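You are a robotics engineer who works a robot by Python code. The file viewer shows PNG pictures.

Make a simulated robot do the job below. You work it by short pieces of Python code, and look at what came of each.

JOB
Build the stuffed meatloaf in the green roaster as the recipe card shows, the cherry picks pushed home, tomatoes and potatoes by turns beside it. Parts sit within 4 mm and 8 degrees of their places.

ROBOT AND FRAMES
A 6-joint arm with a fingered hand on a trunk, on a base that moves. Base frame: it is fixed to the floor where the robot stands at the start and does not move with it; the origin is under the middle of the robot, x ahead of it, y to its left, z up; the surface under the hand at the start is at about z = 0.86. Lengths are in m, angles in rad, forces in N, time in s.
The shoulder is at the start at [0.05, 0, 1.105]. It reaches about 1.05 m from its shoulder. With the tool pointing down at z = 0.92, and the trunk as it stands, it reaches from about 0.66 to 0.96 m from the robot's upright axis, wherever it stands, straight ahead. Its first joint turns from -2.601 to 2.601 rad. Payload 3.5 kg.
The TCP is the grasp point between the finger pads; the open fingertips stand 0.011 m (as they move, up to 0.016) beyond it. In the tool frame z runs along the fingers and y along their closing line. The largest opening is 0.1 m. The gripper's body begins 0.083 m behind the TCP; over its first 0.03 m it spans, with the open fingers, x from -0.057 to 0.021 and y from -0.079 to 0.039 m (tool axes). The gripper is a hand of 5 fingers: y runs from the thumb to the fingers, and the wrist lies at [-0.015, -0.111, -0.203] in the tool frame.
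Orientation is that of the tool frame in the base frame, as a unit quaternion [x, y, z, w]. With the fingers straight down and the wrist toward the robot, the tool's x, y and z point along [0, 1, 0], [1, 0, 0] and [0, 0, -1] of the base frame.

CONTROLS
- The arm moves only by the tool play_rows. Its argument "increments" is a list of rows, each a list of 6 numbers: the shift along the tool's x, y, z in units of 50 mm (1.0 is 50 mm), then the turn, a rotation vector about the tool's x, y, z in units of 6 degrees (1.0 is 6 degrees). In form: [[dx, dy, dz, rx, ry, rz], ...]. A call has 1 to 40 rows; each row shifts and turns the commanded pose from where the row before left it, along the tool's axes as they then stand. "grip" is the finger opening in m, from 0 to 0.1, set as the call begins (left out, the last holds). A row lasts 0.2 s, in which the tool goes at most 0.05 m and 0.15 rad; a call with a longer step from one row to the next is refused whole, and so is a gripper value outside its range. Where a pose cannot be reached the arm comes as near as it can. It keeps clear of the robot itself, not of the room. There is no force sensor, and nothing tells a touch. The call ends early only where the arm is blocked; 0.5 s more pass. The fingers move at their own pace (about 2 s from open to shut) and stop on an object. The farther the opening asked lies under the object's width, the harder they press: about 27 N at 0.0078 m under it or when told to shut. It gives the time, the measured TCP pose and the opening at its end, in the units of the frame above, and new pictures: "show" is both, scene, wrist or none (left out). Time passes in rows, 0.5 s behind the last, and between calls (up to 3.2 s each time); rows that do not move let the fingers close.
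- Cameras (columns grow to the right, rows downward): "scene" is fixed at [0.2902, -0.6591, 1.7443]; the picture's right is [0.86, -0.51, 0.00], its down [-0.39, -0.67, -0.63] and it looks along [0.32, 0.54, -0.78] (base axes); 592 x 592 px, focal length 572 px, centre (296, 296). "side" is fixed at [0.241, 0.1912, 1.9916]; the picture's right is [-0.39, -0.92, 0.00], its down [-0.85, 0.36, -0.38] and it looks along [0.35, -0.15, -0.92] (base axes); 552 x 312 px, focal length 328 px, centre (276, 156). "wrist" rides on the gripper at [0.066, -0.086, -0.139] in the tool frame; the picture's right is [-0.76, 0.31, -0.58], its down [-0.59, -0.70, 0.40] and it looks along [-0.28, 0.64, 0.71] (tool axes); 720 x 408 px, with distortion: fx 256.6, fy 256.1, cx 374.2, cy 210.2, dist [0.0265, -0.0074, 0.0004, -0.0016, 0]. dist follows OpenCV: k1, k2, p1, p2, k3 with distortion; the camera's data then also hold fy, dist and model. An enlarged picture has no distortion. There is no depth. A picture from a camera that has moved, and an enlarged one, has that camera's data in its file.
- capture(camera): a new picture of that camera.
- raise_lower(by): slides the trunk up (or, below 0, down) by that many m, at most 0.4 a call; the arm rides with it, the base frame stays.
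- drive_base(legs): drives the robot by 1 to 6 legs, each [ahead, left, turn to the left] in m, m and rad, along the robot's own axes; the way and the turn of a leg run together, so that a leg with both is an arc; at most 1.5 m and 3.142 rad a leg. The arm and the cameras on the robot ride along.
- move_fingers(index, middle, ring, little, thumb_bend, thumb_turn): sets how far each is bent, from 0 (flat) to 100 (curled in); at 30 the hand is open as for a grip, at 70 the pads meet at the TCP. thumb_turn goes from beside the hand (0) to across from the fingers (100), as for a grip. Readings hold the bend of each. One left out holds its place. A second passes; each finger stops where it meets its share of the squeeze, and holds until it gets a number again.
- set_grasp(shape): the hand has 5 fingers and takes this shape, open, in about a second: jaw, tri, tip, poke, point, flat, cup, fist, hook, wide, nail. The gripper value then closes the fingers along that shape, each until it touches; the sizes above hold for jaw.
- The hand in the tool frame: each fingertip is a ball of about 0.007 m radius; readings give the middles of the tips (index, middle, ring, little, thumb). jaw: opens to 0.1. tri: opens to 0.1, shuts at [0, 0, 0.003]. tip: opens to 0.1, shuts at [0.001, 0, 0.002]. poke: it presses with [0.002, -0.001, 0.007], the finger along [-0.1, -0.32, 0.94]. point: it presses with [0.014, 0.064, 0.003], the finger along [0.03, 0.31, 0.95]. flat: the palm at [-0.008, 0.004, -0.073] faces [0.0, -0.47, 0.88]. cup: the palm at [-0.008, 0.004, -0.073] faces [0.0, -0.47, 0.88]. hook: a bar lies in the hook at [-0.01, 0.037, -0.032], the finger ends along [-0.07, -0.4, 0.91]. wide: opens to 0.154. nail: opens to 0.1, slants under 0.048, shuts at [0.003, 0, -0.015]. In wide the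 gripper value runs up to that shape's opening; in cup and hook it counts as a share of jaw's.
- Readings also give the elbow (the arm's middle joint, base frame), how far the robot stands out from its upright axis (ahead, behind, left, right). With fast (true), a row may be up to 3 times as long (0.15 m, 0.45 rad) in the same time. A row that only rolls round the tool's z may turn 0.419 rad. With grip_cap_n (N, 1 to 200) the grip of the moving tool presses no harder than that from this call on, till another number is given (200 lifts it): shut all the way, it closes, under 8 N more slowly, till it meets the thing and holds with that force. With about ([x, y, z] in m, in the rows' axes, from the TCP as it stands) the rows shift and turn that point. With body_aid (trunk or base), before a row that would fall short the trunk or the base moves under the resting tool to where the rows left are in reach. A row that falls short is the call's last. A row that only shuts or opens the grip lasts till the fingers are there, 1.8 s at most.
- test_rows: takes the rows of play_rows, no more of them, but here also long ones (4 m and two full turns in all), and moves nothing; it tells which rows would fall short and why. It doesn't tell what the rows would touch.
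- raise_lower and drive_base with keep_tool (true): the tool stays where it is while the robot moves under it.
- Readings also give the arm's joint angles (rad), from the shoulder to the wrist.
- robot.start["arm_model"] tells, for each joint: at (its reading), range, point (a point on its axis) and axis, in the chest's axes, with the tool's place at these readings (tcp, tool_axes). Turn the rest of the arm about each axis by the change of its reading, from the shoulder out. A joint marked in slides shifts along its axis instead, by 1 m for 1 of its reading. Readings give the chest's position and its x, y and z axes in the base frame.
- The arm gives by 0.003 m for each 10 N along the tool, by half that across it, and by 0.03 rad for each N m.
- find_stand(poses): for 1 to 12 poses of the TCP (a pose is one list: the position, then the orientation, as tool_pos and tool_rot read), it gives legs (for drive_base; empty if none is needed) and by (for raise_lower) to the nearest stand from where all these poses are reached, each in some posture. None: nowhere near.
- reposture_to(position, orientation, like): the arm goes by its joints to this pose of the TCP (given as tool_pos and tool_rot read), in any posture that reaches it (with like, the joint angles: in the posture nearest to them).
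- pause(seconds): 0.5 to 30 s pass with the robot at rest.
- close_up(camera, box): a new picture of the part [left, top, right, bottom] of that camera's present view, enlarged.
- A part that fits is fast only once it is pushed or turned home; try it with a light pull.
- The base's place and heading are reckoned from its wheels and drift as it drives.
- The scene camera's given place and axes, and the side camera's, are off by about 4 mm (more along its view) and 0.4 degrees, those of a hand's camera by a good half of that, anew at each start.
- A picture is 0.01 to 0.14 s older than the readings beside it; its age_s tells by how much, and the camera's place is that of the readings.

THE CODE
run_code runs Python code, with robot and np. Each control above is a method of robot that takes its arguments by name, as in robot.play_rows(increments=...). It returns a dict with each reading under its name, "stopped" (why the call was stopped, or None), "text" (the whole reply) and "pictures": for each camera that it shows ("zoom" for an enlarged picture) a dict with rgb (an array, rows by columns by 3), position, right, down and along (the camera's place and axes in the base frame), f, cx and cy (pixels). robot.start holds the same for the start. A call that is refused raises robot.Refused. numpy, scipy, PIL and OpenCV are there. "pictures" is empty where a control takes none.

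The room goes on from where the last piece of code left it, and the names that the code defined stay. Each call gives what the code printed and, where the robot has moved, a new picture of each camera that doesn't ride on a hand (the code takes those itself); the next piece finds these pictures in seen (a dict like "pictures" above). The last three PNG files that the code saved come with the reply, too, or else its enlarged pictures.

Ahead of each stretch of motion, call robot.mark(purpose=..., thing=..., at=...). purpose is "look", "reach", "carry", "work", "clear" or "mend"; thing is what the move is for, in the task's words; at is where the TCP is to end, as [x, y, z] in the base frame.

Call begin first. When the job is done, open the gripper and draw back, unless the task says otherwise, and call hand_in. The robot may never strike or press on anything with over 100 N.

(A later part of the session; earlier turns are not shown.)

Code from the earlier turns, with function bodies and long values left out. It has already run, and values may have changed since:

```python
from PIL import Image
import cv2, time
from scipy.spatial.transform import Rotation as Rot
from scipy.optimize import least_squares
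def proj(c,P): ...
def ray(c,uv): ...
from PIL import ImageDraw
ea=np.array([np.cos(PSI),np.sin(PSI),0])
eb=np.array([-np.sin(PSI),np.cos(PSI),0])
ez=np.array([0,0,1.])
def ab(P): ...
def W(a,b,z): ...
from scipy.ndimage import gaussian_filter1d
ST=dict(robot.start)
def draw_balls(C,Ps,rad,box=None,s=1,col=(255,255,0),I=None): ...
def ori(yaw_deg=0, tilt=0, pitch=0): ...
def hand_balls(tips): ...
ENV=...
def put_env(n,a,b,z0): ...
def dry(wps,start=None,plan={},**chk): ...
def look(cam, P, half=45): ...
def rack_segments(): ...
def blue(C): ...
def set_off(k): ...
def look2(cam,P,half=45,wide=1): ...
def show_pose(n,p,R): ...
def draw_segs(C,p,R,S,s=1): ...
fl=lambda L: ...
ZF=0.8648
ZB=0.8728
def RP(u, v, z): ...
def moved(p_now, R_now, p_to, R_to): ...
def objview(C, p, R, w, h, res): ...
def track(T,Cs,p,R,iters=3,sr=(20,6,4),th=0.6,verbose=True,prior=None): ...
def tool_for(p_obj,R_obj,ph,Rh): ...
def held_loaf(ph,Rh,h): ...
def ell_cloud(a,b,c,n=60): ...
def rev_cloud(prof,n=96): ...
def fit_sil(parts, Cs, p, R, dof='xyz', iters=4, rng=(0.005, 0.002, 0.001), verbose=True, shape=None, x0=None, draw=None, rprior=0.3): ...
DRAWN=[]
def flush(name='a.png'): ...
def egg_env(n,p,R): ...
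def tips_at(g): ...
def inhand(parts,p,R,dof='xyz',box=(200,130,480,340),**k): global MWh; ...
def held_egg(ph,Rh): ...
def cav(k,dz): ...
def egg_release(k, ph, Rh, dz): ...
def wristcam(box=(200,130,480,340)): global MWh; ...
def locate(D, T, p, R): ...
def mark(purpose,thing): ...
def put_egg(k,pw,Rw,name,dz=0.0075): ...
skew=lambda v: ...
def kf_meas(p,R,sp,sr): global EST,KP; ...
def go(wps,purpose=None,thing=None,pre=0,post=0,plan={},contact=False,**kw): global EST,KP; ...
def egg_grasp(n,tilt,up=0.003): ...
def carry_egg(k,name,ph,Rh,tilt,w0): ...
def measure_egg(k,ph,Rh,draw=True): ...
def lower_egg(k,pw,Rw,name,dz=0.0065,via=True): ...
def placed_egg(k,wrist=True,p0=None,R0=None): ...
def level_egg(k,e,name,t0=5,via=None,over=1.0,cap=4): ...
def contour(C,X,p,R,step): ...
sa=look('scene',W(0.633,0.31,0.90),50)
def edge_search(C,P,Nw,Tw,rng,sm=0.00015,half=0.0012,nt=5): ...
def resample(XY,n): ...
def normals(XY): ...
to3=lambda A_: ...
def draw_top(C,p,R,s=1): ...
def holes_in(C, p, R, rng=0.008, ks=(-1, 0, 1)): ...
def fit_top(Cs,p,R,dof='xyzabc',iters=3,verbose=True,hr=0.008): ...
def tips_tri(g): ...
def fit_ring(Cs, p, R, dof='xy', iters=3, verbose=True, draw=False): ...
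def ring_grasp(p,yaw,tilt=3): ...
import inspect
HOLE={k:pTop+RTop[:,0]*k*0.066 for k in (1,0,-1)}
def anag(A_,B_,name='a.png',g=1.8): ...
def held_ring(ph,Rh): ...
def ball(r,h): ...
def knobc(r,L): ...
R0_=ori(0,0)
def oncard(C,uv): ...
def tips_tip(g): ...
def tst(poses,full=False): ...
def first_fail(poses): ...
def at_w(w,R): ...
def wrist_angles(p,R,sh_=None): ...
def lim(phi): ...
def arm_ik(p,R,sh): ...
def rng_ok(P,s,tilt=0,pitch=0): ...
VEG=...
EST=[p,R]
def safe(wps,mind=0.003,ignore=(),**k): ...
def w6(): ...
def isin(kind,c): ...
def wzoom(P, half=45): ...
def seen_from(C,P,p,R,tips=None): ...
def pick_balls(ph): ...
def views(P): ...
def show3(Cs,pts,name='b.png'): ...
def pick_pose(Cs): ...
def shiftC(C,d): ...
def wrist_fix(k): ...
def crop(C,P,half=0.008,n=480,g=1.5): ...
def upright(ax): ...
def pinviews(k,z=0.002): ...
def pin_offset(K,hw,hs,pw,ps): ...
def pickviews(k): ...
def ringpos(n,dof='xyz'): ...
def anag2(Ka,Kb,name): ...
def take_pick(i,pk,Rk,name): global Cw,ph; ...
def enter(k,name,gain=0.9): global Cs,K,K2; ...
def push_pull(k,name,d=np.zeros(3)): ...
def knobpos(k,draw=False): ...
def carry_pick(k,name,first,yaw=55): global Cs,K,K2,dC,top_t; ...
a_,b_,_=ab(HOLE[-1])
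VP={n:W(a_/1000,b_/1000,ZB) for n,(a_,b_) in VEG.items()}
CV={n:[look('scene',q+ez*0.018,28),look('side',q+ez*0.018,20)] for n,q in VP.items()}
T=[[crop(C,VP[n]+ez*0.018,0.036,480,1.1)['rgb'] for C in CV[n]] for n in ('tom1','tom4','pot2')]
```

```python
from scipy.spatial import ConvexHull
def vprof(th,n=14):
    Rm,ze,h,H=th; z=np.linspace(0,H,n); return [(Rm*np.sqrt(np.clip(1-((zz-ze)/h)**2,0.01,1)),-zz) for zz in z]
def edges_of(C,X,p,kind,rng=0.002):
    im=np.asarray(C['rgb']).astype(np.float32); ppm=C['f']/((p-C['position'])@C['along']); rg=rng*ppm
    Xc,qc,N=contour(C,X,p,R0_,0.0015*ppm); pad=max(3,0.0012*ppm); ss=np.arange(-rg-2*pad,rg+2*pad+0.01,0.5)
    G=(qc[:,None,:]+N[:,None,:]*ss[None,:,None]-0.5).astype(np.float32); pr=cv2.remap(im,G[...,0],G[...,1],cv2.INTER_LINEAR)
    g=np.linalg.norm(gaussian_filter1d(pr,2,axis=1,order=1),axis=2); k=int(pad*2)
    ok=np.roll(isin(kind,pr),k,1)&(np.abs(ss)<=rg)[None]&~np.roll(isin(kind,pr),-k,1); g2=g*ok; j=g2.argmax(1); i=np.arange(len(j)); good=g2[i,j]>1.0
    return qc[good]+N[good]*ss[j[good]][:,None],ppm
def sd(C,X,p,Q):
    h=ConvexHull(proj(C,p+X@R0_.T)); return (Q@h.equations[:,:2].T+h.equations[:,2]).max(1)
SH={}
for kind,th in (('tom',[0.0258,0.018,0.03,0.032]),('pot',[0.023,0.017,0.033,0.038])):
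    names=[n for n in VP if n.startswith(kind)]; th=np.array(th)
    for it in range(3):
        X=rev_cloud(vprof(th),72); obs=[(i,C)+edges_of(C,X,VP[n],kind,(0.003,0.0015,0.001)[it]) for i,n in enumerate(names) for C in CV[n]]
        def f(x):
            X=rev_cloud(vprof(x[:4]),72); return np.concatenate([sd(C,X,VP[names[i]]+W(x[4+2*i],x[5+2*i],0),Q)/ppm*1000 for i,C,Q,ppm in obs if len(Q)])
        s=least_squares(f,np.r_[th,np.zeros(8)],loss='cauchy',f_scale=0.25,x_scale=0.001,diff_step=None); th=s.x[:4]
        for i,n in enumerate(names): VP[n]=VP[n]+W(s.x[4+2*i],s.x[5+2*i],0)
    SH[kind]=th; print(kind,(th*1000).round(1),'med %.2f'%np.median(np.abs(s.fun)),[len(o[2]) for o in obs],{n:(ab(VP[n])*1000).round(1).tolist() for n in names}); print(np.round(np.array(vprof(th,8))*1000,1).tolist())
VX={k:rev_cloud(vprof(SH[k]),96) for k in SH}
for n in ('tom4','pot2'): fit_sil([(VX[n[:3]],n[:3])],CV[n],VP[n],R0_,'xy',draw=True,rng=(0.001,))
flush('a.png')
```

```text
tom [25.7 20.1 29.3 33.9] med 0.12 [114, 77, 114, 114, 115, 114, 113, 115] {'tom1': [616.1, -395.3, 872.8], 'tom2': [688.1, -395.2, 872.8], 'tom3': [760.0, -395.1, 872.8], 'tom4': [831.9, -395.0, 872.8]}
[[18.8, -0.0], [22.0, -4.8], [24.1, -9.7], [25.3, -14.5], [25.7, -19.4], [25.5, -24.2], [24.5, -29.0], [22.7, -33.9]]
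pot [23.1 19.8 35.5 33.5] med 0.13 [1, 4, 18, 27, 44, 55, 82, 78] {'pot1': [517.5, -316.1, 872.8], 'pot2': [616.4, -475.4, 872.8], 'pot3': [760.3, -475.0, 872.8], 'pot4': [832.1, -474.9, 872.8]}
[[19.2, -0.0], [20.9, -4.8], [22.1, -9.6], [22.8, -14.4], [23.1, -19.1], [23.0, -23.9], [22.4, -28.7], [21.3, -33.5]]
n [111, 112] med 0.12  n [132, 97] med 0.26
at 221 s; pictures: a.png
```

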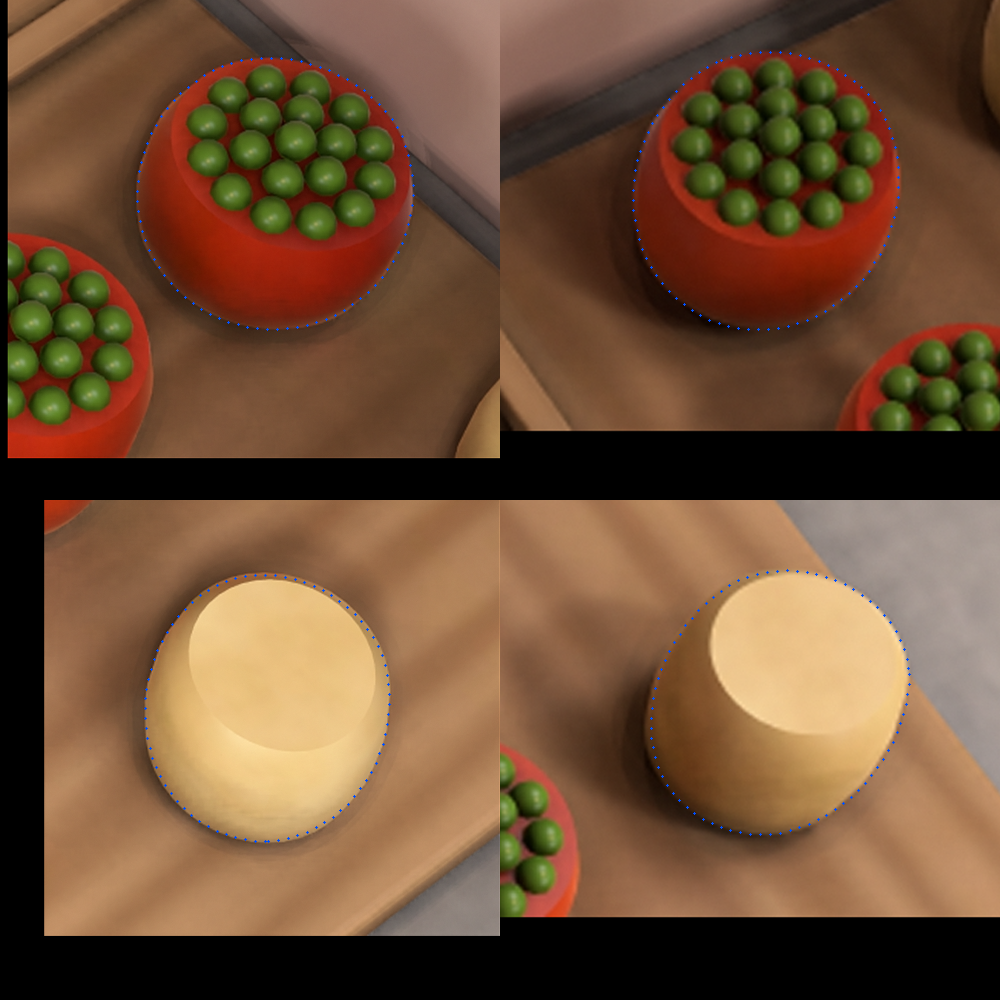

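```python
def fit_disc(Cs,p,R,r0,dof='xyz',free_r=False,rng=(0.003,0.0012,0.0007),verbose=True,draw=False,kind='pot'):
    th=np.linspace(0,2*np.pi,72,endpoint=False); U=np.c_[np.cos(th),np.sin(th),0*th]; Tn=np.c_[-np.sin(th),np.cos(th),0*th]; idx=['xyzabc'.index(c) for c in dof]
    for rg in rng:
        Eo=[];cnt=[]
        for C in Cs:
            P=p+(U*r0)@R.T; Nw=U@R.T; Tw=Tn@R.T
            ss,pr=edge_search(C,P,Nw,Tw,rg,half=0.0008,nt=5)
            g=np.linalg.norm(gaussian_filter1d(pr,3,axis=1,order=1),axis=2)*(np.abs(ss)<rg)
            pk_=(g>=np.roll(g,1,1))&(g>=np.roll(g,-1,1))&(g>np.maximum(0.3,0.3*g.max(1,keepdims=True)))&(np.abs(ss)<rg-0.0001)
            j=pk_.argmax(1); i=np.arange(len(j)); ins=pr[i,np.maximum(j-12,0)]; out=pr[i,np.minimum(j+12,len(ss)-1)]
            hand=(out[:,2]>0.85*out[:,0])&(out[:,0]<90)
            good=pk_.any(1)&isin(kind,ins)&~hand; cnt.append(int(good.sum()))
            Q=P+Nw*ss[j][:,None]; n=np.cross(Tw,Q-C['position']); n/=np.linalg.norm(n,axis=1)[:,None]; Eo.append((U[good],Q[good],n[good]))
        def pose(x):
            d=np.zeros(6); d[idx]=x[:len(idx)]; return p+W(*d[:3]),Rot.from_rotvec(W(*d[3:])).as_matrix()@R,d,r0+(x[-1] if free_r else 0)
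        def f(x):
            pp,RR,d,r=pose(x); return np.concatenate([((pp+(X*r)@RR.T-Q)*n).sum(1)*1000 for X,Q,n in Eo]+[d[3:]*0.5,d[:3]*10])
        s=least_squares(f,np.zeros(len(idx)+free_r),loss='cauchy',f_scale=0.6 if rg==rng[0] else 0.15,x_scale=[0.001 if i<3 else 0.01 for i in idx]+[0.001]*free_r); p,R,_,r0=pose(s.x)
    if verbose: print('n',cnt,'med %.2f'%np.median(np.abs(s.fun)),'r %.2f'%(r0*1000),end=' ')
    if draw:
        tiles=[]
        for C in Cs:
            D=crop(C,p-ez*0.012,0.04,400,1.1); I=Image.fromarray(D['rgb']); d=ImageDraw.Draw(I)
            for q in proj(D,p+(U*r0)@R.T): d.ellipse([q[0]-1,q[1]-1,q[0]+1,q[1]+1],fill=(0,80,255))
            tiles.append(np.array(I))
        DRAWN.append(np.hstack(tiles))
    return p,R
for n in ('pot1','pot2','pot3','pot4'):
    p,R=fit_disc(CV[n],VP[n]+ez*0.039,R0_,0.018,'xyz',True,draw=True); print(n,(ab(p)*1000).round(1))
DRAWN[:]=[np.hstack(DRAWN[:2]),np.hstack(DRAWN[2:])]; flush('a.png')
```

```text
n [72, 0] med 0.00 r 17.81 pot1 [ 515.4 -318.2  916.3]
n [71, 66] med 0.04 r 17.94 pot2 [ 616.3 -475.2  910.4]
n [72, 66] med 0.04 r 17.93 pot3 [ 760.1 -474.9  910.4]
n [71, 64] med 0.07 r 17.95 pot4 [ 832.  -474.8  910.4]
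at 221 s; pictures: a.png
```

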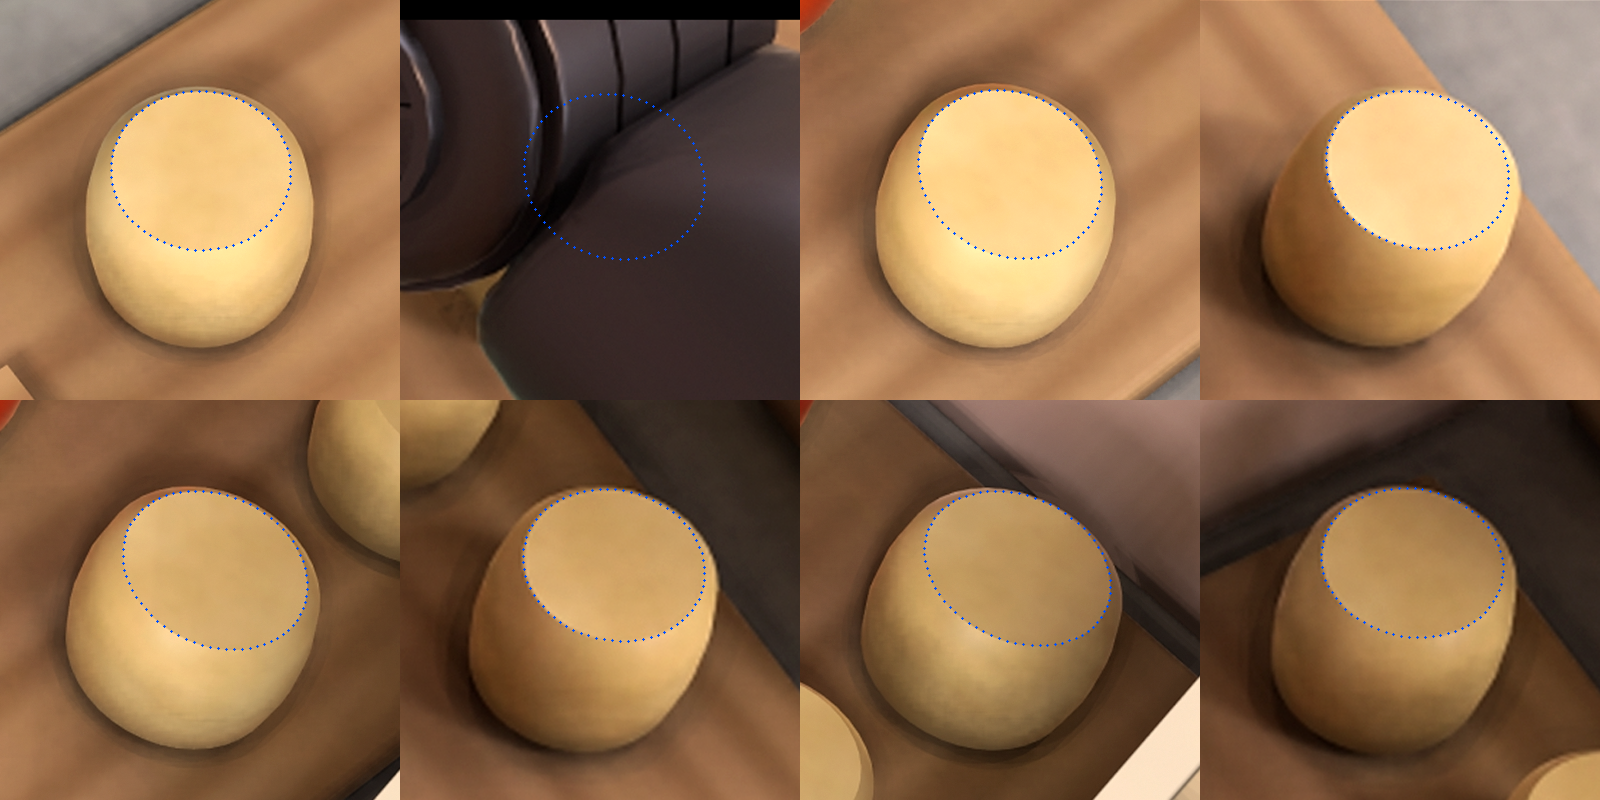

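```python
p,R=fit_disc(CV['pot1'][:1],VP['pot1']*[1,1,0]+ez*0.9104,R0_,0.01795,'xy'); VP['pot1']=p*[1,1,0]+ez*ZB
VP['pot2']=W(0.6163,-0.4752,ZB); VP['pot3']=W(0.7601,-0.4749,ZB); VP['pot4']=W(0.832,-0.4748,ZB); print((ab(VP['pot1'])*1000).round(1))
def barrel(c,kind):
    a0,b0,z0=ab(c); prof=np.array([(r,-z) for r,z in vprof(SH['tom'],10)]+[(0.019,0.040),(0.0,0.043)]) if kind=='tom' else np.array([(0.018,0),(0.0215,0.005),(0.0232,0.012),(0.0232,0.024),(0.0213,0.033),(0.018,0.0378),(0,0.0378)])
    t=np.linspace(0,len(prof)-1,120); pr=np.c_[np.interp(t,np.arange(len(prof)),prof[:,0]),np.interp(t,np.arange(len(prof)),prof[:,1])]
    def f(Q):
        r=np.hypot(Q[:,0]-a0,Q[:,1]-b0); z=Q[:,2]-z0; d=np.hypot(r[:,None]-pr[:,0],z[:,None]-pr[:,1]).min(1)
        inside=(z>0)&(z<pr[-1,1])&(r<np.interp(z,pr[:,1],pr[:,0])); return np.where(inside,-d,d)
    return f
for n in VP: ENV[n]=barrel(VP[n],n[:3])
PLACE={'tom1':(0.092,0.0372),'tom2':(0.092,-0.1115),'tom3':(-0.092,0.1115),'tom4':(-0.092,-0.0372),'pot4':(-0.092,0.0372),'pot3':(-0.092,-0.1115),'pot2':(0.092,0.1115),'pot1':(0.092,-0.0372)}
GZ={'tom':0.022,'pot':0.0215}; GW={'tom':0.051,'pot':0.046}
for n,(u,v) in PLACE.items(): ENV['P'+n]=barrel(RP(u,v,ZF),n[:3])
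for n,(u,v) in PLACE.items():
    k=n[:3]; skip=['P'+n,'pan floor','counter']+(['P'+m for m in PLACE if m.startswith('pot')] if k=='tom' else [])
    for yaw,tilt,pitch in ((90,0,0),(80,0,0),(100,0,0),(90,-5,0),(90,0,6),(90,0,-6)):
        R=ori(yaw*np.sign(u),tilt,pitch); P=RP(u,v,ZF+GZ[k])
        print(n,(u,v),yaw,tilt,pitch,end=' '); dry([(P,R)],start=(P+ez*0.1,R),tips=tips_tri(GW[k]+0.007),skip=skip,show=4)
for n in PLACE: ENV.pop('P'+n)
```

```text
n [72] med 0.00 r 17.95 [ 517.4 -315.5  872.8]
tom1 (0.092, 0.0372) 90 0 0 rows 6 reach 0.689..0.698 j5 1.88 | stand-little 1.5@6; card-little 4.8@6; pan far-ring 10.1@6; rack-index 16.9@6
tom1 (0.092, 0.0372) 80 0 0 rows 6 reach 0.670..0.679 j5 1.78 | stand-little -0.5@6; card-little 2.1@6; pan far-middle 8.9@6; rack-thumb 16.4@6
tom1 (0.092, 0.0372) 100 0 0 rows 6 reach 0.708..0.717 j5 1.92 | stand-little 5.1@6; card-little 8.5@6; rack-index 11.0@6; pan far-ring 12.4@6
tom1 (0.092, 0.0372) 90 -5 0 rows 6 reach 0.706..0.715 j5 1.97 | stand-little -3.6@6; card-little -0.2@6; pan far-ring 7.1@6; rack-index 16.9@6
tom1 (0.092, 0.0372) 90 0 6 rows 6 reach 0.684..0.696 j5 1.84 | stand-little 3.0@6; card-little 5.8@6; pick3-camera 7.3@6; pan far-ring 12.8@6
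tom1 (0.092, 0.0372) 90 0 -6 rows 6 reach 0.694..0.702 j5 1.92 | stand-little 0.1@6; card-little 3.6@6; pan far-ring 7.2@6; rack-index 16.3@6
tom2 (0.092, -0.1115) 90 0 0 rows 6 reach 0.668..0.677 j5 1.93 | stand-little 1.3@6; pan right-thumb 3.7@6; card-little 4.5@6; pan far-ring 10.0@6
tom2 (0.092, -0.1115) 80 0 0 rows 6 reach 0.648..0.658 j5 1.89 | stand-little -0.7@6; card-little 1.8@6; pan right-thumb 4.5@6; pan far-middle 8.5@6
tom2 (0.092, -0.1115) 100 0 0 rows 6 reach 0.687..0.696 j5 1.93 | pan right-thumb 4.1@6; stand-little 4.8@6; card-little 8.2@6; rack-index 11.3@6
tom2 (0.092, -0.1115) 90 -5 0 rows 6 reach 0.685..0.695 j5 2.02 | stand-little -3.9@6; card-little -0.5@6; pan right-thumb 3.7@6; pan far-ring 7.0@6
tom2 (0.092, -0.1115) 90 0 6 rows 6 reach 0.668..0.679 j5 1.90 | pan right-thumb 0.2@6; stand-little 2.7@6; card-little 5.5@6; pan far-ring 12.7@6
tom2 (0.092, -0.1115) 90 0 -6 rows 6 reach 0.669..0.677 j5 1.95 | stand-little -0.2@6; card-little 3.2@6; pan right-thumb 6.3@6; pan far-ring 7.1@6
tom3 (-0.092, 0.1115) 90 0 0 rows 6 reach 0.651..0.661 j5 2.00 | pan left-thumb 3.1@6; pan near-ring 10.3@6; rack-index 16.6@6; top-palm 25.0@6
tom3 (-0.092, 0.1115) 80 0 0 rows 6 reach 0.635..0.645 j5 1.92 | pan left-thumb 3.5@6; rack-index 10.7@6; pan near-ring 12.6@6; top-index 19.2@4
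tom3 (-0.092, 0.1115) 100 0 0 rows 6 reach 0.665..0.675 j5 2.06 | pan left-thumb 3.9@6; pan near-middle 9.2@6; rack-index 22.9@6; top-palm 28.0@6
tom3 (-0.092, 0.1115) 90 -5 0 rows 6 reach 0.639..0.649 j5 1.95 | pan left-thumb 3.1@6; pan near-ring 7.2@6; rack-index 16.6@6; top-index 28.5@2
tom3 (-0.092, 0.1115) 90 0 6 rows 6 reach 0.666..0.678 j5 2.06 | pan left-thumb -0.4@6; pan near-ring 12.9@6; rack-index 17.8@6; top-palm 25.5@6
tom3 (-0.092, 0.1115) 90 0 -6 rows 6 reach 0.635..0.644 j5 1.93 | pan left-thumb 5.8@6; pan near-ring 7.4@6; rack-index 16.0@6; top-palm 24.3@6
tom4 (-0.092, -0.0372) 90 0 0 rows 6 reach 0.554..0.566 j5 1.90 | pan near-ring 10.4@6; rack-index 16.3@6; pick1-camera 18.0@6; top-palm 24.7@6
tom4 (-0.092, -0.0372) 80 0 0 rows 6 reach 0.536..0.548 j5 1.81 | rack-index 10.4@6; pan near-ring 12.8@6; top-index 18.8@4; bottom-index 20.1@6
tom4 (-0.092, -0.0372) 100 0 0 rows 6 reach 0.571..0.582 j5 1.98 | pan near-ring 9.3@6; rack-thumb 15.8@6; pick1-camera 18.1@6; top-thumb 22.5@5
tom4 (-0.092, -0.0372) 90 -5 0 rows 6 reach 0.540..0.552 j5 1.85 | pan near-ring 7.3@6; rack-index 16.3@6; top-index 28.1@2; pick1-camera 28.5@6
tom4 (-0.092, -0.0372) 90 0 6 rows 6 reach 0.567..0.580 j5 1.95 | pick1-camera 7.6@6; pan near-ring 13.0@6; rack-index 17.4@6; top-palm 25.2@6
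tom4 (-0.092, -0.0372) 90 0 -6 rows 6 reach 0.542..0.552 j5 1.85 | pan near-ring 7.5@6; rack-index 15.7@6; top-palm 24.0@6; bottom-index 27.6@6
pot4 (-0.092, 0.0372) 90 0 0 rows 6 reach 0.600..0.611 j5 1.95 | Ptom3-thumb 2.4@6; Ptom4-middle 3.8@6; pan near-ring 9.8@6; rack-index 16.3@6
pot4 (-0.092, 0.0372) 80 0 0 rows 6 reach 0.583..0.594 j5 1.87 | Ptom4-middle 2.0@6; Ptom3-thumb 3.1@6; rack-index 10.8@6; pan near-ring 12.3@6
pot4 (-0.092, 0.0372) 100 0 0 rows 6 reach 0.615..0.626 j5 2.02 | Ptom3-thumb 3.9@6; Ptom4-index 4.0@6; pan near-ring 8.8@6; rack-thumb 16.3@6
pot4 (-0.092, 0.0372) 90 -5 0 rows 6 reach 0.587..0.598 j5 1.90 | Ptom3-thumb 2.3@6; Ptom4-middle 3.9@6; pan near-ring 6.7@6; rack-index 16.3@6
pot4 (-0.092, 0.0372) 90 0 6 rows 6 reach 0.614..0.627 j5 2.01 | Ptom3-thumb -0.7@6; Ptom4-middle 6.7@6; pan near-ring 12.4@6; rack-index 17.3@6
pot4 (-0.092, 0.0372) 90 0 -6 rows 6 reach 0.586..0.595 j5 1.89 | Ptom4-middle 0.0@6; Ptom3-thumb 4.7@6; pan near-ring 7.0@6; rack-index 15.8@6
pot3 (-0.092, -0.1115) 90 0 0 rows 6 reach 0.515..0.528 j5 1.83 | Ptom4-thumb 2.4@6; pan right-middle 4.2@6; pan near-ring 10.0@6; pick2-camera 19.6@6
pot3 (-0.092, -0.1115) 80 0 0 rows 6 reach 0.496..0.510 j5 1.74 | Ptom4-thumb 3.1@6; pan right-middle 3.5@6; pan near-ring 12.5@6; rack-index 21.7@6
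pot3 (-0.092, -0.1115) 100 0 0 rows 6 reach 0.533..0.545 j5 1.92 | Ptom4-thumb 3.9@6; pan right-index 6.1@6; pan near-ring 8.8@6; rack-thumb 15.9@6
pot3 (-0.092, -0.1115) 90 -5 0 rows 6 reach 0.500..0.513 j5 1.78 | Ptom4-thumb 2.3@6; pan right-middle 3.8@6; pan near-ring 6.8@6; rack-thumb 21.6@6
pot3 (-0.092, -0.1115) 90 0 6 rows 6 reach 0.526..0.541 j5 1.88 | Ptom4-thumb -0.7@6; pick2-camera 7.4@6; pan right-middle 7.7@6; pan near-ring 12.6@6
pot3 (-0.092, -0.1115) 90 0 -6 rows 6 reach 0.505..0.516 j5 1.79 | pan right-middle 0.4@6; Ptom4-thumb 4.7@6; pan near-ring 7.1@6; rack-thumb 22.6@6
pot2 (0.092, 0.1115) 90 0 0 rows 6 reach 0.711..0.720 j5 1.84 | stand-little 1.4@6; Ptom1-thumb 2.4@6; pan left-middle 3.8@6; card-little 4.7@6
pot2 (0.092, 0.1115) 80 0 0 rows 6 reach 0.692..0.702 j5 1.69 | stand-little -0.8@6; card-little 2.0@6; Ptom1-thumb 3.9@6; pan left-index 5.6@6
pot2 (0.092, 0.1115) 100 0 0 rows 6 reach 0.730..0.739 j5 1.90 | pan left-middle 3.1@6; Ptom1-thumb 3.1@6; stand-little 5.0@6; card-little 8.5@6
pot2 (0.092, 0.1115) 90 -5 0 rows 6 reach 0.727..0.737 j5 1.90 | stand-little -3.7@6; card-little -0.3@6; Ptom1-thumb 2.3@6; pan left-middle 3.3@6
pot2 (0.092, 0.1115) 90 0 6 rows 6 reach 0.704..0.715 j5 1.81 | Ptom1-thumb -0.7@6; stand-little 2.7@6; card-little 5.7@6; pan left-middle 7.1@6
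pot2 (0.092, 0.1115) 90 0 -6 rows 6 reach 0.718..0.726 j5 1.85 | pan left-middle -0.1@6; stand-little 0.0@6; card-little 3.5@6; Ptom1-thumb 4.7@6
pot1 (0.092, -0.0372) 90 0 0 rows 6 reach 0.674..0.684 j5 1.91 | stand-little 1.1@6; Ptom2-thumb 2.4@6; Ptom1-middle 3.8@6; card-little 4.4@6
pot1 (0.092, -0.0372) 80 0 0 rows 6 reach 0.655..0.665 j5 1.86 | stand-little -1.0@6; card-little 1.7@6; Ptom2-thumb 3.9@6; Ptom1-index 4.0@6
pot1 (0.092, -0.0372) 100 0 0 rows 6 reach 0.694..0.703 j5 1.93 | Ptom1-middle 2.0@6; Ptom2-thumb 3.1@6; stand-little 4.7@6; card-little 8.1@6
pot1 (0.092, -0.0372) 90 -5 0 rows 6 reach 0.692..0.701 j5 2.00 | stand-little -4.0@6; card-little -0.6@6; Ptom2-thumb 2.3@6; Ptom1-middle 3.9@6
pot1 (0.092, -0.0372) 90 0 6 rows 6 reach 0.672..0.684 j5 1.88 | Ptom2-thumb -0.7@6; stand-little 2.5@6; card-little 5.4@6; Ptom1-middle 6.7@6
pot1 (0.092, -0.0372) 90 0 -6 rows 6 reach 0.678..0.686 j5 1.93 | stand-little -0.3@6; Ptom1-middle 0.0@6; card-little 3.2@6; Ptom2-thumb 4.7@6
at 221 s; pictures: none, as the robot has not moved
```

```python
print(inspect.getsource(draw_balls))
for k in ('card','stand','pan far','pan left','rack','top','railL','railR','back wall','card2','stand2'):
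    f=ENV[k]; print(k,[ (np.round(c.cell_contents,4).tolist() if isinstance(c.cell_contents,(np.ndarray,float,int,list,tuple)) else c.cell_contents) for c in (f.__closure__ or [])])
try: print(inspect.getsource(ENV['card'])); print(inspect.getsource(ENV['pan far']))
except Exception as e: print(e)
P=EST[0]+ez*0.07
c1=look2('scene',P,75,2); c2=look2('side',P,42,2)
Bs,nm=hand_balls(ST['fingertips'])
def overlay(C,p,R,Bs,g=1.5,half=0.13,n=760,P=None):
    D=crop(C,(p+R@np.array([0,-0.02,-0.07])) if P is None else P,half,n,g); I=Image.fromarray(D['rgb']); d=ImageDraw.Draw(I); Q=p+Bs[:,:3]@R.T; q=proj(D,Q); rr=Bs[:,3]*D['f']/((Q-D['position'])@D['along'])
    for (x,y),r in zip(q,rr): d.ellipse([x-r,y-r,x+r,y+r],outline=(255,255,0))
    return np.array(I),D['rgb']
o1,r1=overlay(c1,*EST,Bs); o2,r2=overlay(c2,*EST,Bs)
Image.fromarray(np.vstack([np.hstack([r1,r2]),np.hstack([o1,o2])])).save('a.png')
```

```text
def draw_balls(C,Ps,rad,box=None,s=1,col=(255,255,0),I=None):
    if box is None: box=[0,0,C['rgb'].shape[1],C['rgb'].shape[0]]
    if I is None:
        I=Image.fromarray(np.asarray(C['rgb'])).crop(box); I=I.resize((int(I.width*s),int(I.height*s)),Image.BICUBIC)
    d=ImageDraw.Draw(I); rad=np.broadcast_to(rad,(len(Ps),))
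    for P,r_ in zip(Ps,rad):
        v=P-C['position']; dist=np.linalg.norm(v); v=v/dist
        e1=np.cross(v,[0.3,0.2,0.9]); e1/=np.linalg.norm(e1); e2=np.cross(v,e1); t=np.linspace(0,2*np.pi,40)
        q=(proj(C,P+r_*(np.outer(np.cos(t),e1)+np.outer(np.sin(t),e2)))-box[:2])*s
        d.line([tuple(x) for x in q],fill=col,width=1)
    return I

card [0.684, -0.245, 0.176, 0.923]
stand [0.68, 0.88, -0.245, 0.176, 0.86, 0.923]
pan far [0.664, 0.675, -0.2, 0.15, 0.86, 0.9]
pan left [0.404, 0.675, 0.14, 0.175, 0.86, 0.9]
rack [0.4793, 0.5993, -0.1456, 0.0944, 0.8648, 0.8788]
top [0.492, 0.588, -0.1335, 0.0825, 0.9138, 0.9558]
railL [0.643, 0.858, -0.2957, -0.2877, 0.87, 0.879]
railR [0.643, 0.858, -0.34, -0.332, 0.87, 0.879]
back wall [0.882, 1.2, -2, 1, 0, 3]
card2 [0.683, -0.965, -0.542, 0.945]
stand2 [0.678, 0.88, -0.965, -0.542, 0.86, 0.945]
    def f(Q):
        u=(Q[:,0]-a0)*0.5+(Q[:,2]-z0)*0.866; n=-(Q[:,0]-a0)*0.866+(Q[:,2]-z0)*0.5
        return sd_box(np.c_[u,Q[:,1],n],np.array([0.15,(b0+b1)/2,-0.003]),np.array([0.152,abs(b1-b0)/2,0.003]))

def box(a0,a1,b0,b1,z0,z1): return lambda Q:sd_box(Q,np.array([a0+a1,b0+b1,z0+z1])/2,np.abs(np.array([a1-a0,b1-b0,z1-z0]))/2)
at 221 s; pictures: a.png
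```

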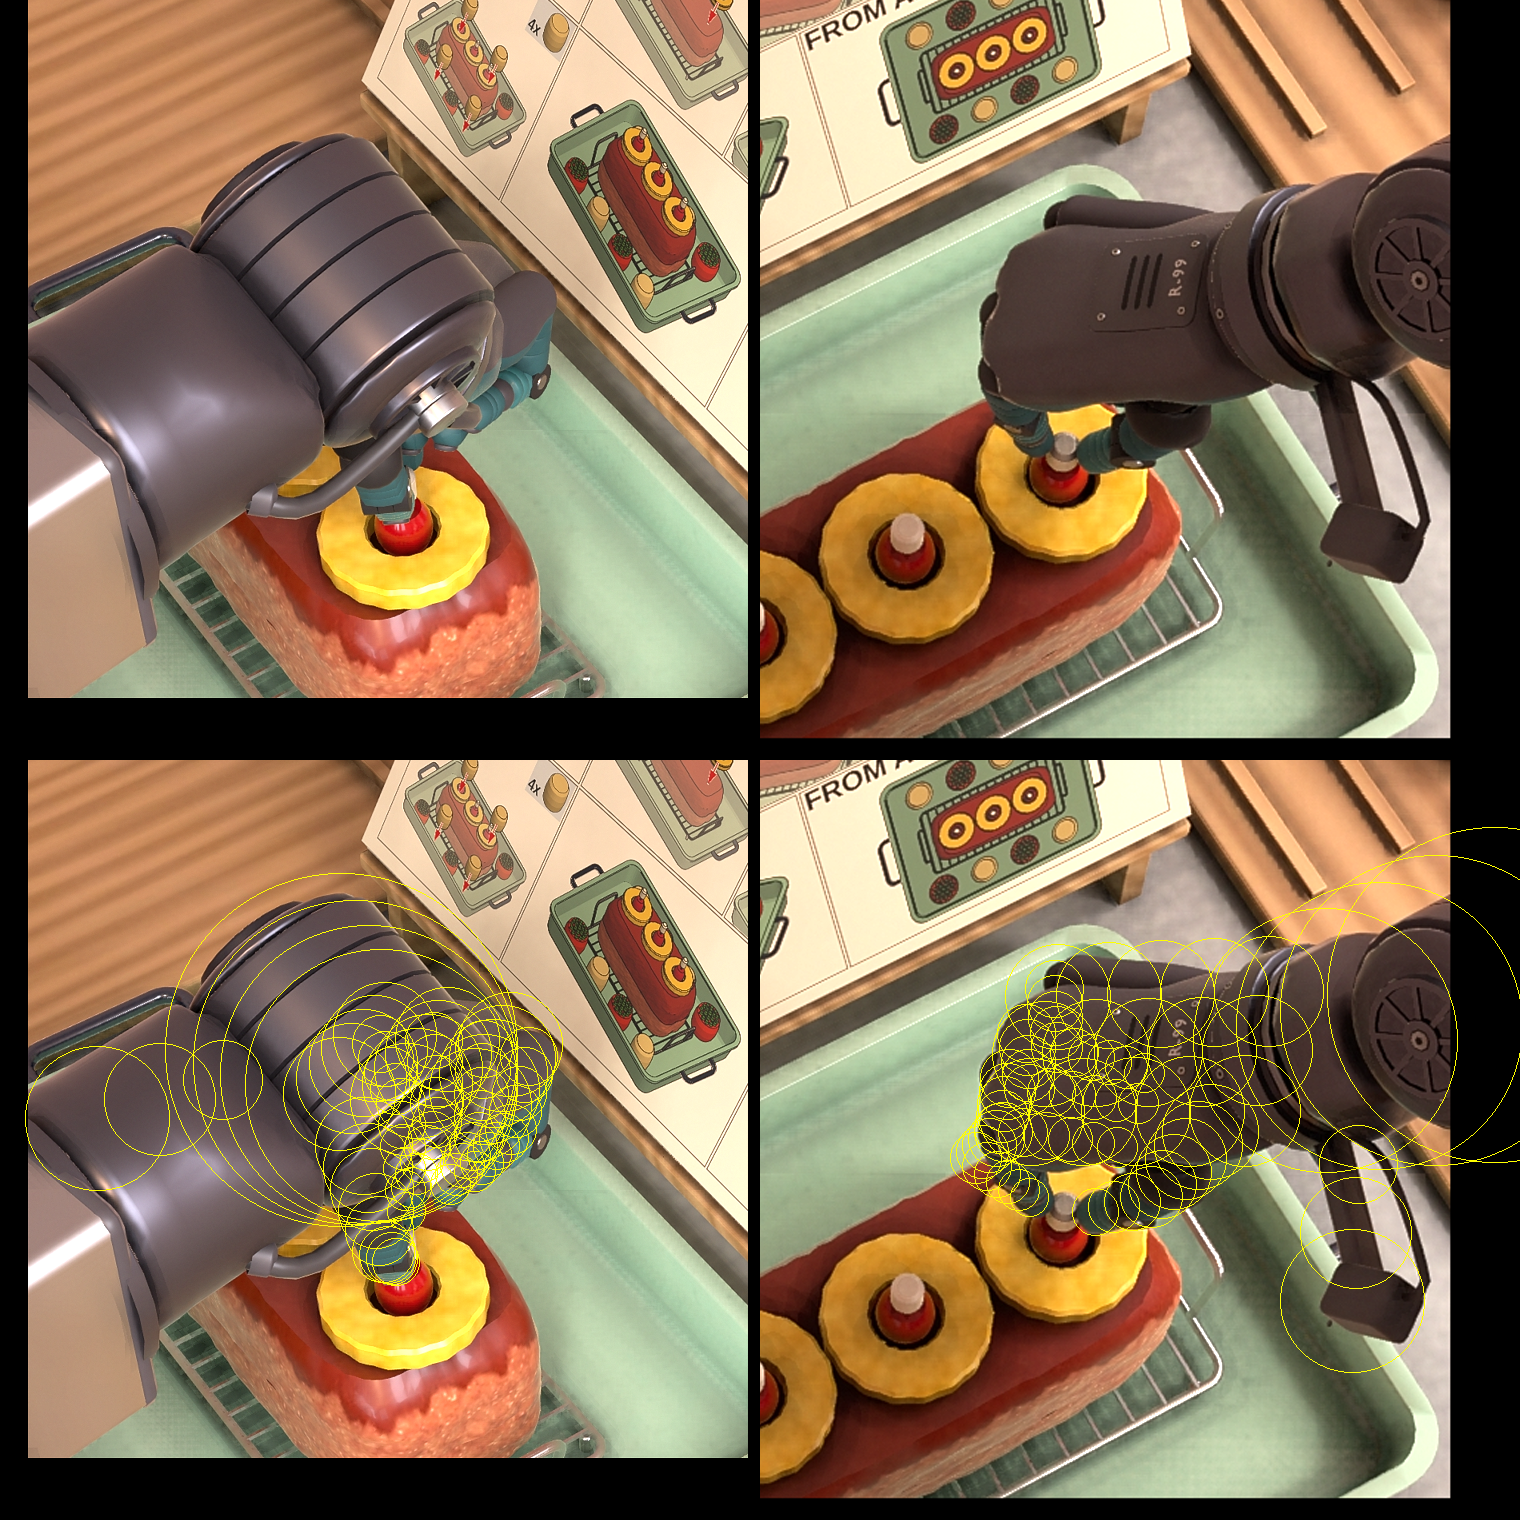

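```python
p0,R0=EST
D=crop(c1,p0+R0@np.array([0,-0.02,-0.07]),0.13,760,1.5)
def ray_tool(C,uv):
    o=R0.T@(C['position']-p0); d=R0.T@ray(C,np.array(uv,float)); return o,d
o,d=ray_tool(D,(541,383))
for x in (-0.045,-0.05,-0.054,-0.058): q=o+d*(x-o[0])/d[0]; print((q*1000).round(1),'to tip %.1f'%(1000*np.linalg.norm(q-np.array(ST['fingertips'][3]))))
Pl=p0+R0@np.array([-0.04,0.0,-0.05]); Cz=look('scene',Pl,24)
I=Image.fromarray(np.clip(Cz['rgb']*1.7,0,255).astype(np.uint8)).resize((888,888),Image.BICUBIC); dr=ImageDraw.Draw(I)
for tp in ST['fingertips']:
    x,y=proj(Cz,p0+R0@np.array(tp))[0]*1.5; dr.ellipse([x-3,y-3,x+3,y+3],fill=(255,0,0))
I.save('a.png')
# the stand's right front corner
Pc=W(0.68,-0.245,0.92); Cs=[look('scene',Pc,24),look('side',Pc,18)]; K=[crop(C,Pc,0.04,600,1.2) for C in Cs]
Image.fromarray(np.hstack([k['rgb'] for k in K])).save('b.png')
Image.fromarray(np.clip(sa['rgb']*1.5,0,255).astype(np.uint8)).save('c.png')
```

```text
[-45.   43.3  -8. ] to tip 77.5
[-50.   13.8 -39.3] to tip 39.1
[-54.   -9.8 -64.4] to tip 25.4
[-58.  -33.3 -89.4] to tip 46.5
at 221 s; pictures: a.png, b.png, c.png
```

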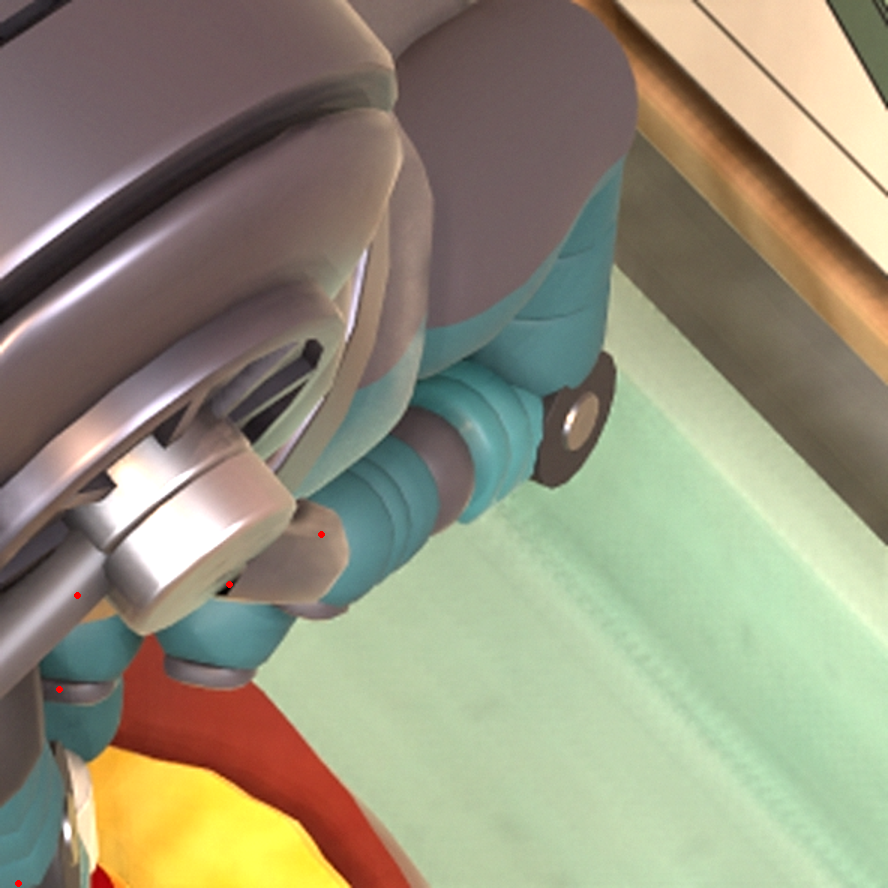

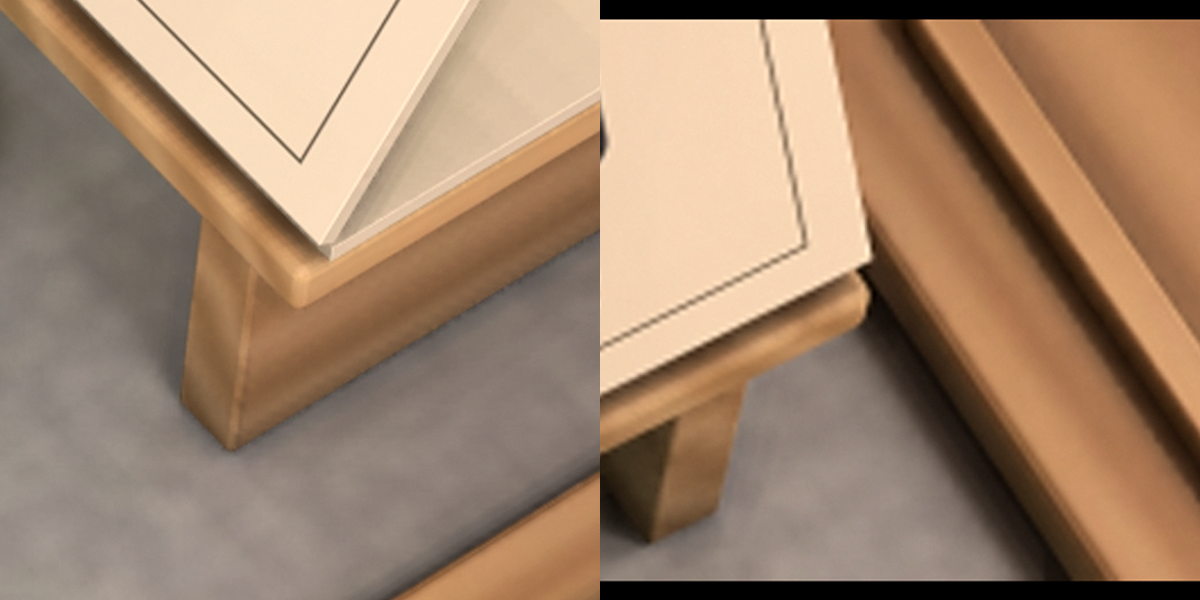

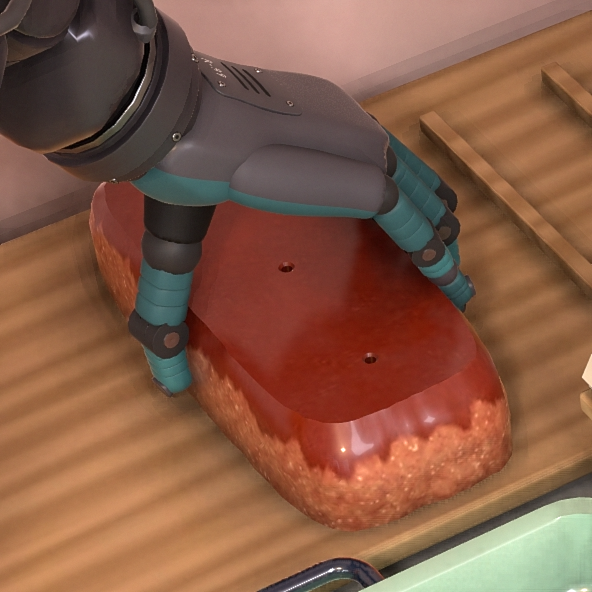

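```python
_hb=hand_balls
def hand_balls(tips):
    Bs,nm=_hb(tips); tp=np.array(tips)
    if tp[3][1]<0:
        E=[];N=[]
        for i,name,kn,pip,dip in ((3,'little',[-0.047,0.018,-0.074],[-0.0435,0.0155,-0.038],[-0.038,-0.003,-0.037]),(2,'ring',[-0.029,0.026,-0.072],[-0.027,0.020,-0.029],[-0.025,-0.003,-0.027])):
            for a,b,r0,r1 in ((kn,pip,0.0105,0.0085),(pip,dip,0.0085,0.008),(dip,tp[i],0.008,0.007)):
                for t in np.linspace(0,1,4): E.append(np.r_[np.array(a)*(1-t)+np.array(b)*t,r0*(1-t)+r1*t]); N.append(name)
        keep=[i for i,n in enumerate(nm) if n not in('little','ring')]; return np.vstack([Bs[keep],E]),[nm[i] for i in keep]+N
    return Bs,nm
def tips_tri(g):
    y=g/2+0.007
    return [[0.0088,y,0.0035],[-0.0088,y,0.0043],[-0.0235,-0.016,-0.040],[-0.033,-0.015,-0.048],[0.0005,-y-0.0005,0.003]]
for n,(u,v) in PLACE.items(): ENV['P'+n]=barrel(RP(u,v,ZF),n[:3])
for n,(u,v) in PLACE.items():
    k=n[:3]; skip=['P'+n,'pan floor','counter']+(['P'+m for m in PLACE if m.startswith('pot')] if k=='tom' else [])
    for yaw in ((100,110,118) if u>0 else (-62,-70,-78,-105,-115)):
        R=ori(yaw,3); P=RP(u,v,ZF+GZ[k])
        print(n,(u,v),yaw,end=' '); dry([(P,R)],start=(P+ez*0.1,R),tips=tips_tri(GW[k]+0.007),skip=skip,show=5)
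for n in PLACE: ENV.pop('P'+n)
```

```text
tom1 (0.092, 0.0372) 100 rows 6 reach 0.698..0.707 j5 1.87 | stand-little 2.6@6; card-little 6.0@6; pan far-ring 9.4@6; rack-index 10.9@6; top-index 16.4@4
tom1 (0.092, 0.0372) 110 rows 6 reach 0.717..0.726 j5 1.87 | rack-index 5.5@6; stand-little 5.9@6; card-little 9.2@6; top-index 9.2@4; pan far-thumb 9.6@6
tom1 (0.092, 0.0372) 118 rows 6 reach 0.732..0.741 j5 1.87 | rack-index 1.7@6; top-index 4.0@4; pan far-thumb 4.4@6; bottom-index 5.1@6; stand-little 7.5@6
tom2 (0.092, -0.1115) 100 rows 6 reach 0.676..0.686 j5 1.87 | stand-little 2.3@6; pan right-thumb 4.4@6; card-little 5.7@6; pan far-ring 9.3@6; rack-index 11.3@6
tom2 (0.092, -0.1115) 110 rows 6 reach 0.695..0.704 j5 1.86 | stand-little 5.5@6; rack-index 5.8@6; pan right-thumb 6.0@6; card-little 8.9@6; pan far-thumb 9.3@6
tom2 (0.092, -0.1115) 118 rows 6 reach 0.709..0.718 j5 1.84 | rack-index 2.0@6; pan far-thumb 4.1@6; top-index 4.4@4; bottom-index 5.5@6; stand-little 7.2@6
tom3 (-0.092, 0.1115) -62 rows 6 reach 0.612..0.623 j5 1.80 | rack-index 1.5@6; pan near-thumb 4.8@6; top-index 5.2@4; bottom-index 7.3@6; pan left-thumb 7.6@6
tom3 (-0.092, 0.1115) -70 rows 6 reach 0.626..0.637 j5 1.87 | rack-index 5.3@6; pan left-thumb 5.4@6; pan near-ring 9.9@6; top-index 10.4@4; bottom-index 12.3@6
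tom3 (-0.092, 0.1115) -78 rows 6 reach 0.640..0.650 j5 1.93 | pan left-thumb 4.1@6; rack-index 9.6@6; pan near-ring 9.6@6; top-index 16.1@4; bottom-index 17.8@6
tom3 (-0.092, 0.1115) -105 rows 6 reach 0.677..0.687 j5 2.11 | pan left-thumb 5.1@6; pan near-middle 5.8@6; top-palm 25.3@6; rack-index 26.2@6; handleL-thumb 37.8@6
tom3 (-0.092, 0.1115) -115 rows 6 reach 0.687..0.696 j5 2.15 | pan near-middle -0.5@6; pan left-thumb 7.7@6; rack-thumb 21.4@6; top-palm 25.8@6; handleL-thumb 30.7@6
tom4 (-0.092, -0.0372) -62 rows 6 reach 0.512..0.525 j5 1.68 | rack-index 1.2@6; top-index 4.8@4; pan near-thumb 5.1@6; bottom-index 6.9@6; ring3-index 20.6@3
tom4 (-0.092, -0.0372) -70 rows 6 reach 0.527..0.540 j5 1.76 | rack-index 4.9@6; top-index 10.0@4; pan near-ring 10.1@6; bottom-index 11.9@6; ring3-index 26.3@3
tom4 (-0.092, -0.0372) -78 rows 6 reach 0.542..0.554 j5 1.83 | rack-index 9.2@6; pan near-ring 9.8@6; top-index 15.7@4; bottom-index 17.4@6; pick1-camera 20.2@6
tom4 (-0.092, -0.0372) -105 rows 6 reach 0.586..0.596 j5 2.04 | pan near-middle 6.2@6; rack-thumb 13.9@6; top-thumb 15.4@6; pick2-camera 18.1@6; pick1-camera 19.2@6
tom4 (-0.092, -0.0372) -115 rows 6 reach 0.598..0.609 j5 2.10 | pan near-middle -0.2@6; rack-thumb 8.1@6; top-thumb 9.0@6; pick2-camera 13.1@6; bottom-thumb 14.5@6
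pot4 (-0.092, 0.0372) -62 rows 6 reach 0.559..0.571 j5 1.74 | rack-index 2.2@6; Ptom4-middle 5.2@6; top-index 5.4@3; pan near-thumb 5.7@6; bottom-index 7.6@6
pot4 (-0.092, 0.0372) -70 rows 6 reach 0.574..0.586 j5 1.82 | Ptom4-middle 2.9@6; rack-index 5.7@6; Ptom3-thumb 6.1@6; pan near-ring 9.6@6; top-index 10.5@3
pot4 (-0.092, 0.0372) -78 rows 6 reach 0.589..0.600 j5 1.89 | Ptom4-middle 2.1@6; Ptom3-thumb 3.7@6; pan near-ring 9.3@6; rack-index 9.8@6; top-index 16.1@3
pot4 (-0.092, 0.0372) -105 rows 6 reach 0.629..0.639 j5 2.08 | Ptom4-index 3.8@6; Ptom3-thumb 5.6@6; pan near-middle 6.5@6; rack-thumb 14.6@6; top-thumb 15.5@6
pot4 (-0.092, 0.0372) -115 rows 6 reach 0.640..0.650 j5 2.13 | pan near-middle 0.4@6; Ptom4-index 5.3@6; top-thumb 9.2@6; rack-thumb 9.2@6; Ptom3-thumb 9.9@6
pot3 (-0.092, -0.1115) -62 rows 6 reach 0.472..0.486 j5 1.60 | pan right-middle 5.5@6; pan near-thumb 6.1@6; Ptom4-thumb 9.6@6; rack-index 12.0@6; top-palm 16.8@6
pot3 (-0.092, -0.1115) -70 rows 6 reach 0.488..0.501 j5 1.68 | pan right-middle 4.3@6; Ptom4-thumb 6.1@6; pan near-ring 9.8@6; rack-index 16.4@6; top-palm 19.3@6
pot3 (-0.092, -0.1115) -78 rows 6 reach 0.503..0.516 j5 1.76 | Ptom4-thumb 3.7@6; pan right-middle 3.9@6; pan near-ring 9.5@6; pick2-camera 20.2@6; rack-index 20.7@6
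pot3 (-0.092, -0.1115) -105 rows 6 reach 0.549..0.561 j5 1.99 | Ptom4-thumb 5.6@6; pan right-index 5.9@6; pan near-middle 6.9@6; pick3-camera 14.0@6; rack-thumb 14.2@6
pot3 (-0.092, -0.1115) -115 rows 6 reach 0.563..0.575 j5 2.05 | pan near-middle 0.8@6; pan right-index 6.6@6; top-thumb 8.8@6; rack-thumb 8.8@6; Ptom4-thumb 9.9@6
pot2 (0.092, 0.1115) 100 rows 6 reach 0.720..0.729 j5 1.84 | stand-little 2.6@6; Ptom1-thumb 3.3@6; pan left-middle 3.4@6; card-little 6.0@6; pan far-ring 9.1@6
pot2 (0.092, 0.1115) 110 rows 6 reach 0.739..0.748 j5 1.87 | pan left-middle 3.8@6; stand-little 6.0@6; Ptom1-thumb 6.1@6; card-little 9.3@6; pan far-ring 9.4@6
pot2 (0.092, 0.1115) 118 rows 6 reach 0.754..0.763 j5 1.87 | pan left-middle 5.0@6; pan far-thumb 5.4@6; stand-little 7.6@6; Ptom1-thumb 9.6@6; card-little 10.9@6
pot1 (0.092, -0.0372) 100 rows 6 reach 0.683..0.693 j5 1.86 | Ptom1-middle 2.2@6; stand-little 2.3@6; Ptom2-thumb 3.3@6; card-little 5.7@6; pan far-ring 8.9@6
pot1 (0.092, -0.0372) 110 rows 6 reach 0.702..0.711 j5 1.87 | Ptom1-middle 2.9@6; stand-little 5.6@6; Ptom2-thumb 6.1@6; rack-index 6.3@6; card-little 8.9@6
pot1 (0.092, -0.0372) 118 rows 6 reach 0.717..0.726 j5 1.86 | rack-index 2.7@6; top-index 4.6@3; pan far-thumb 5.0@6; Ptom1-middle 5.2@6; bottom-index 5.8@6
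at 221 s; pictures: none, as the robot has not moved
```

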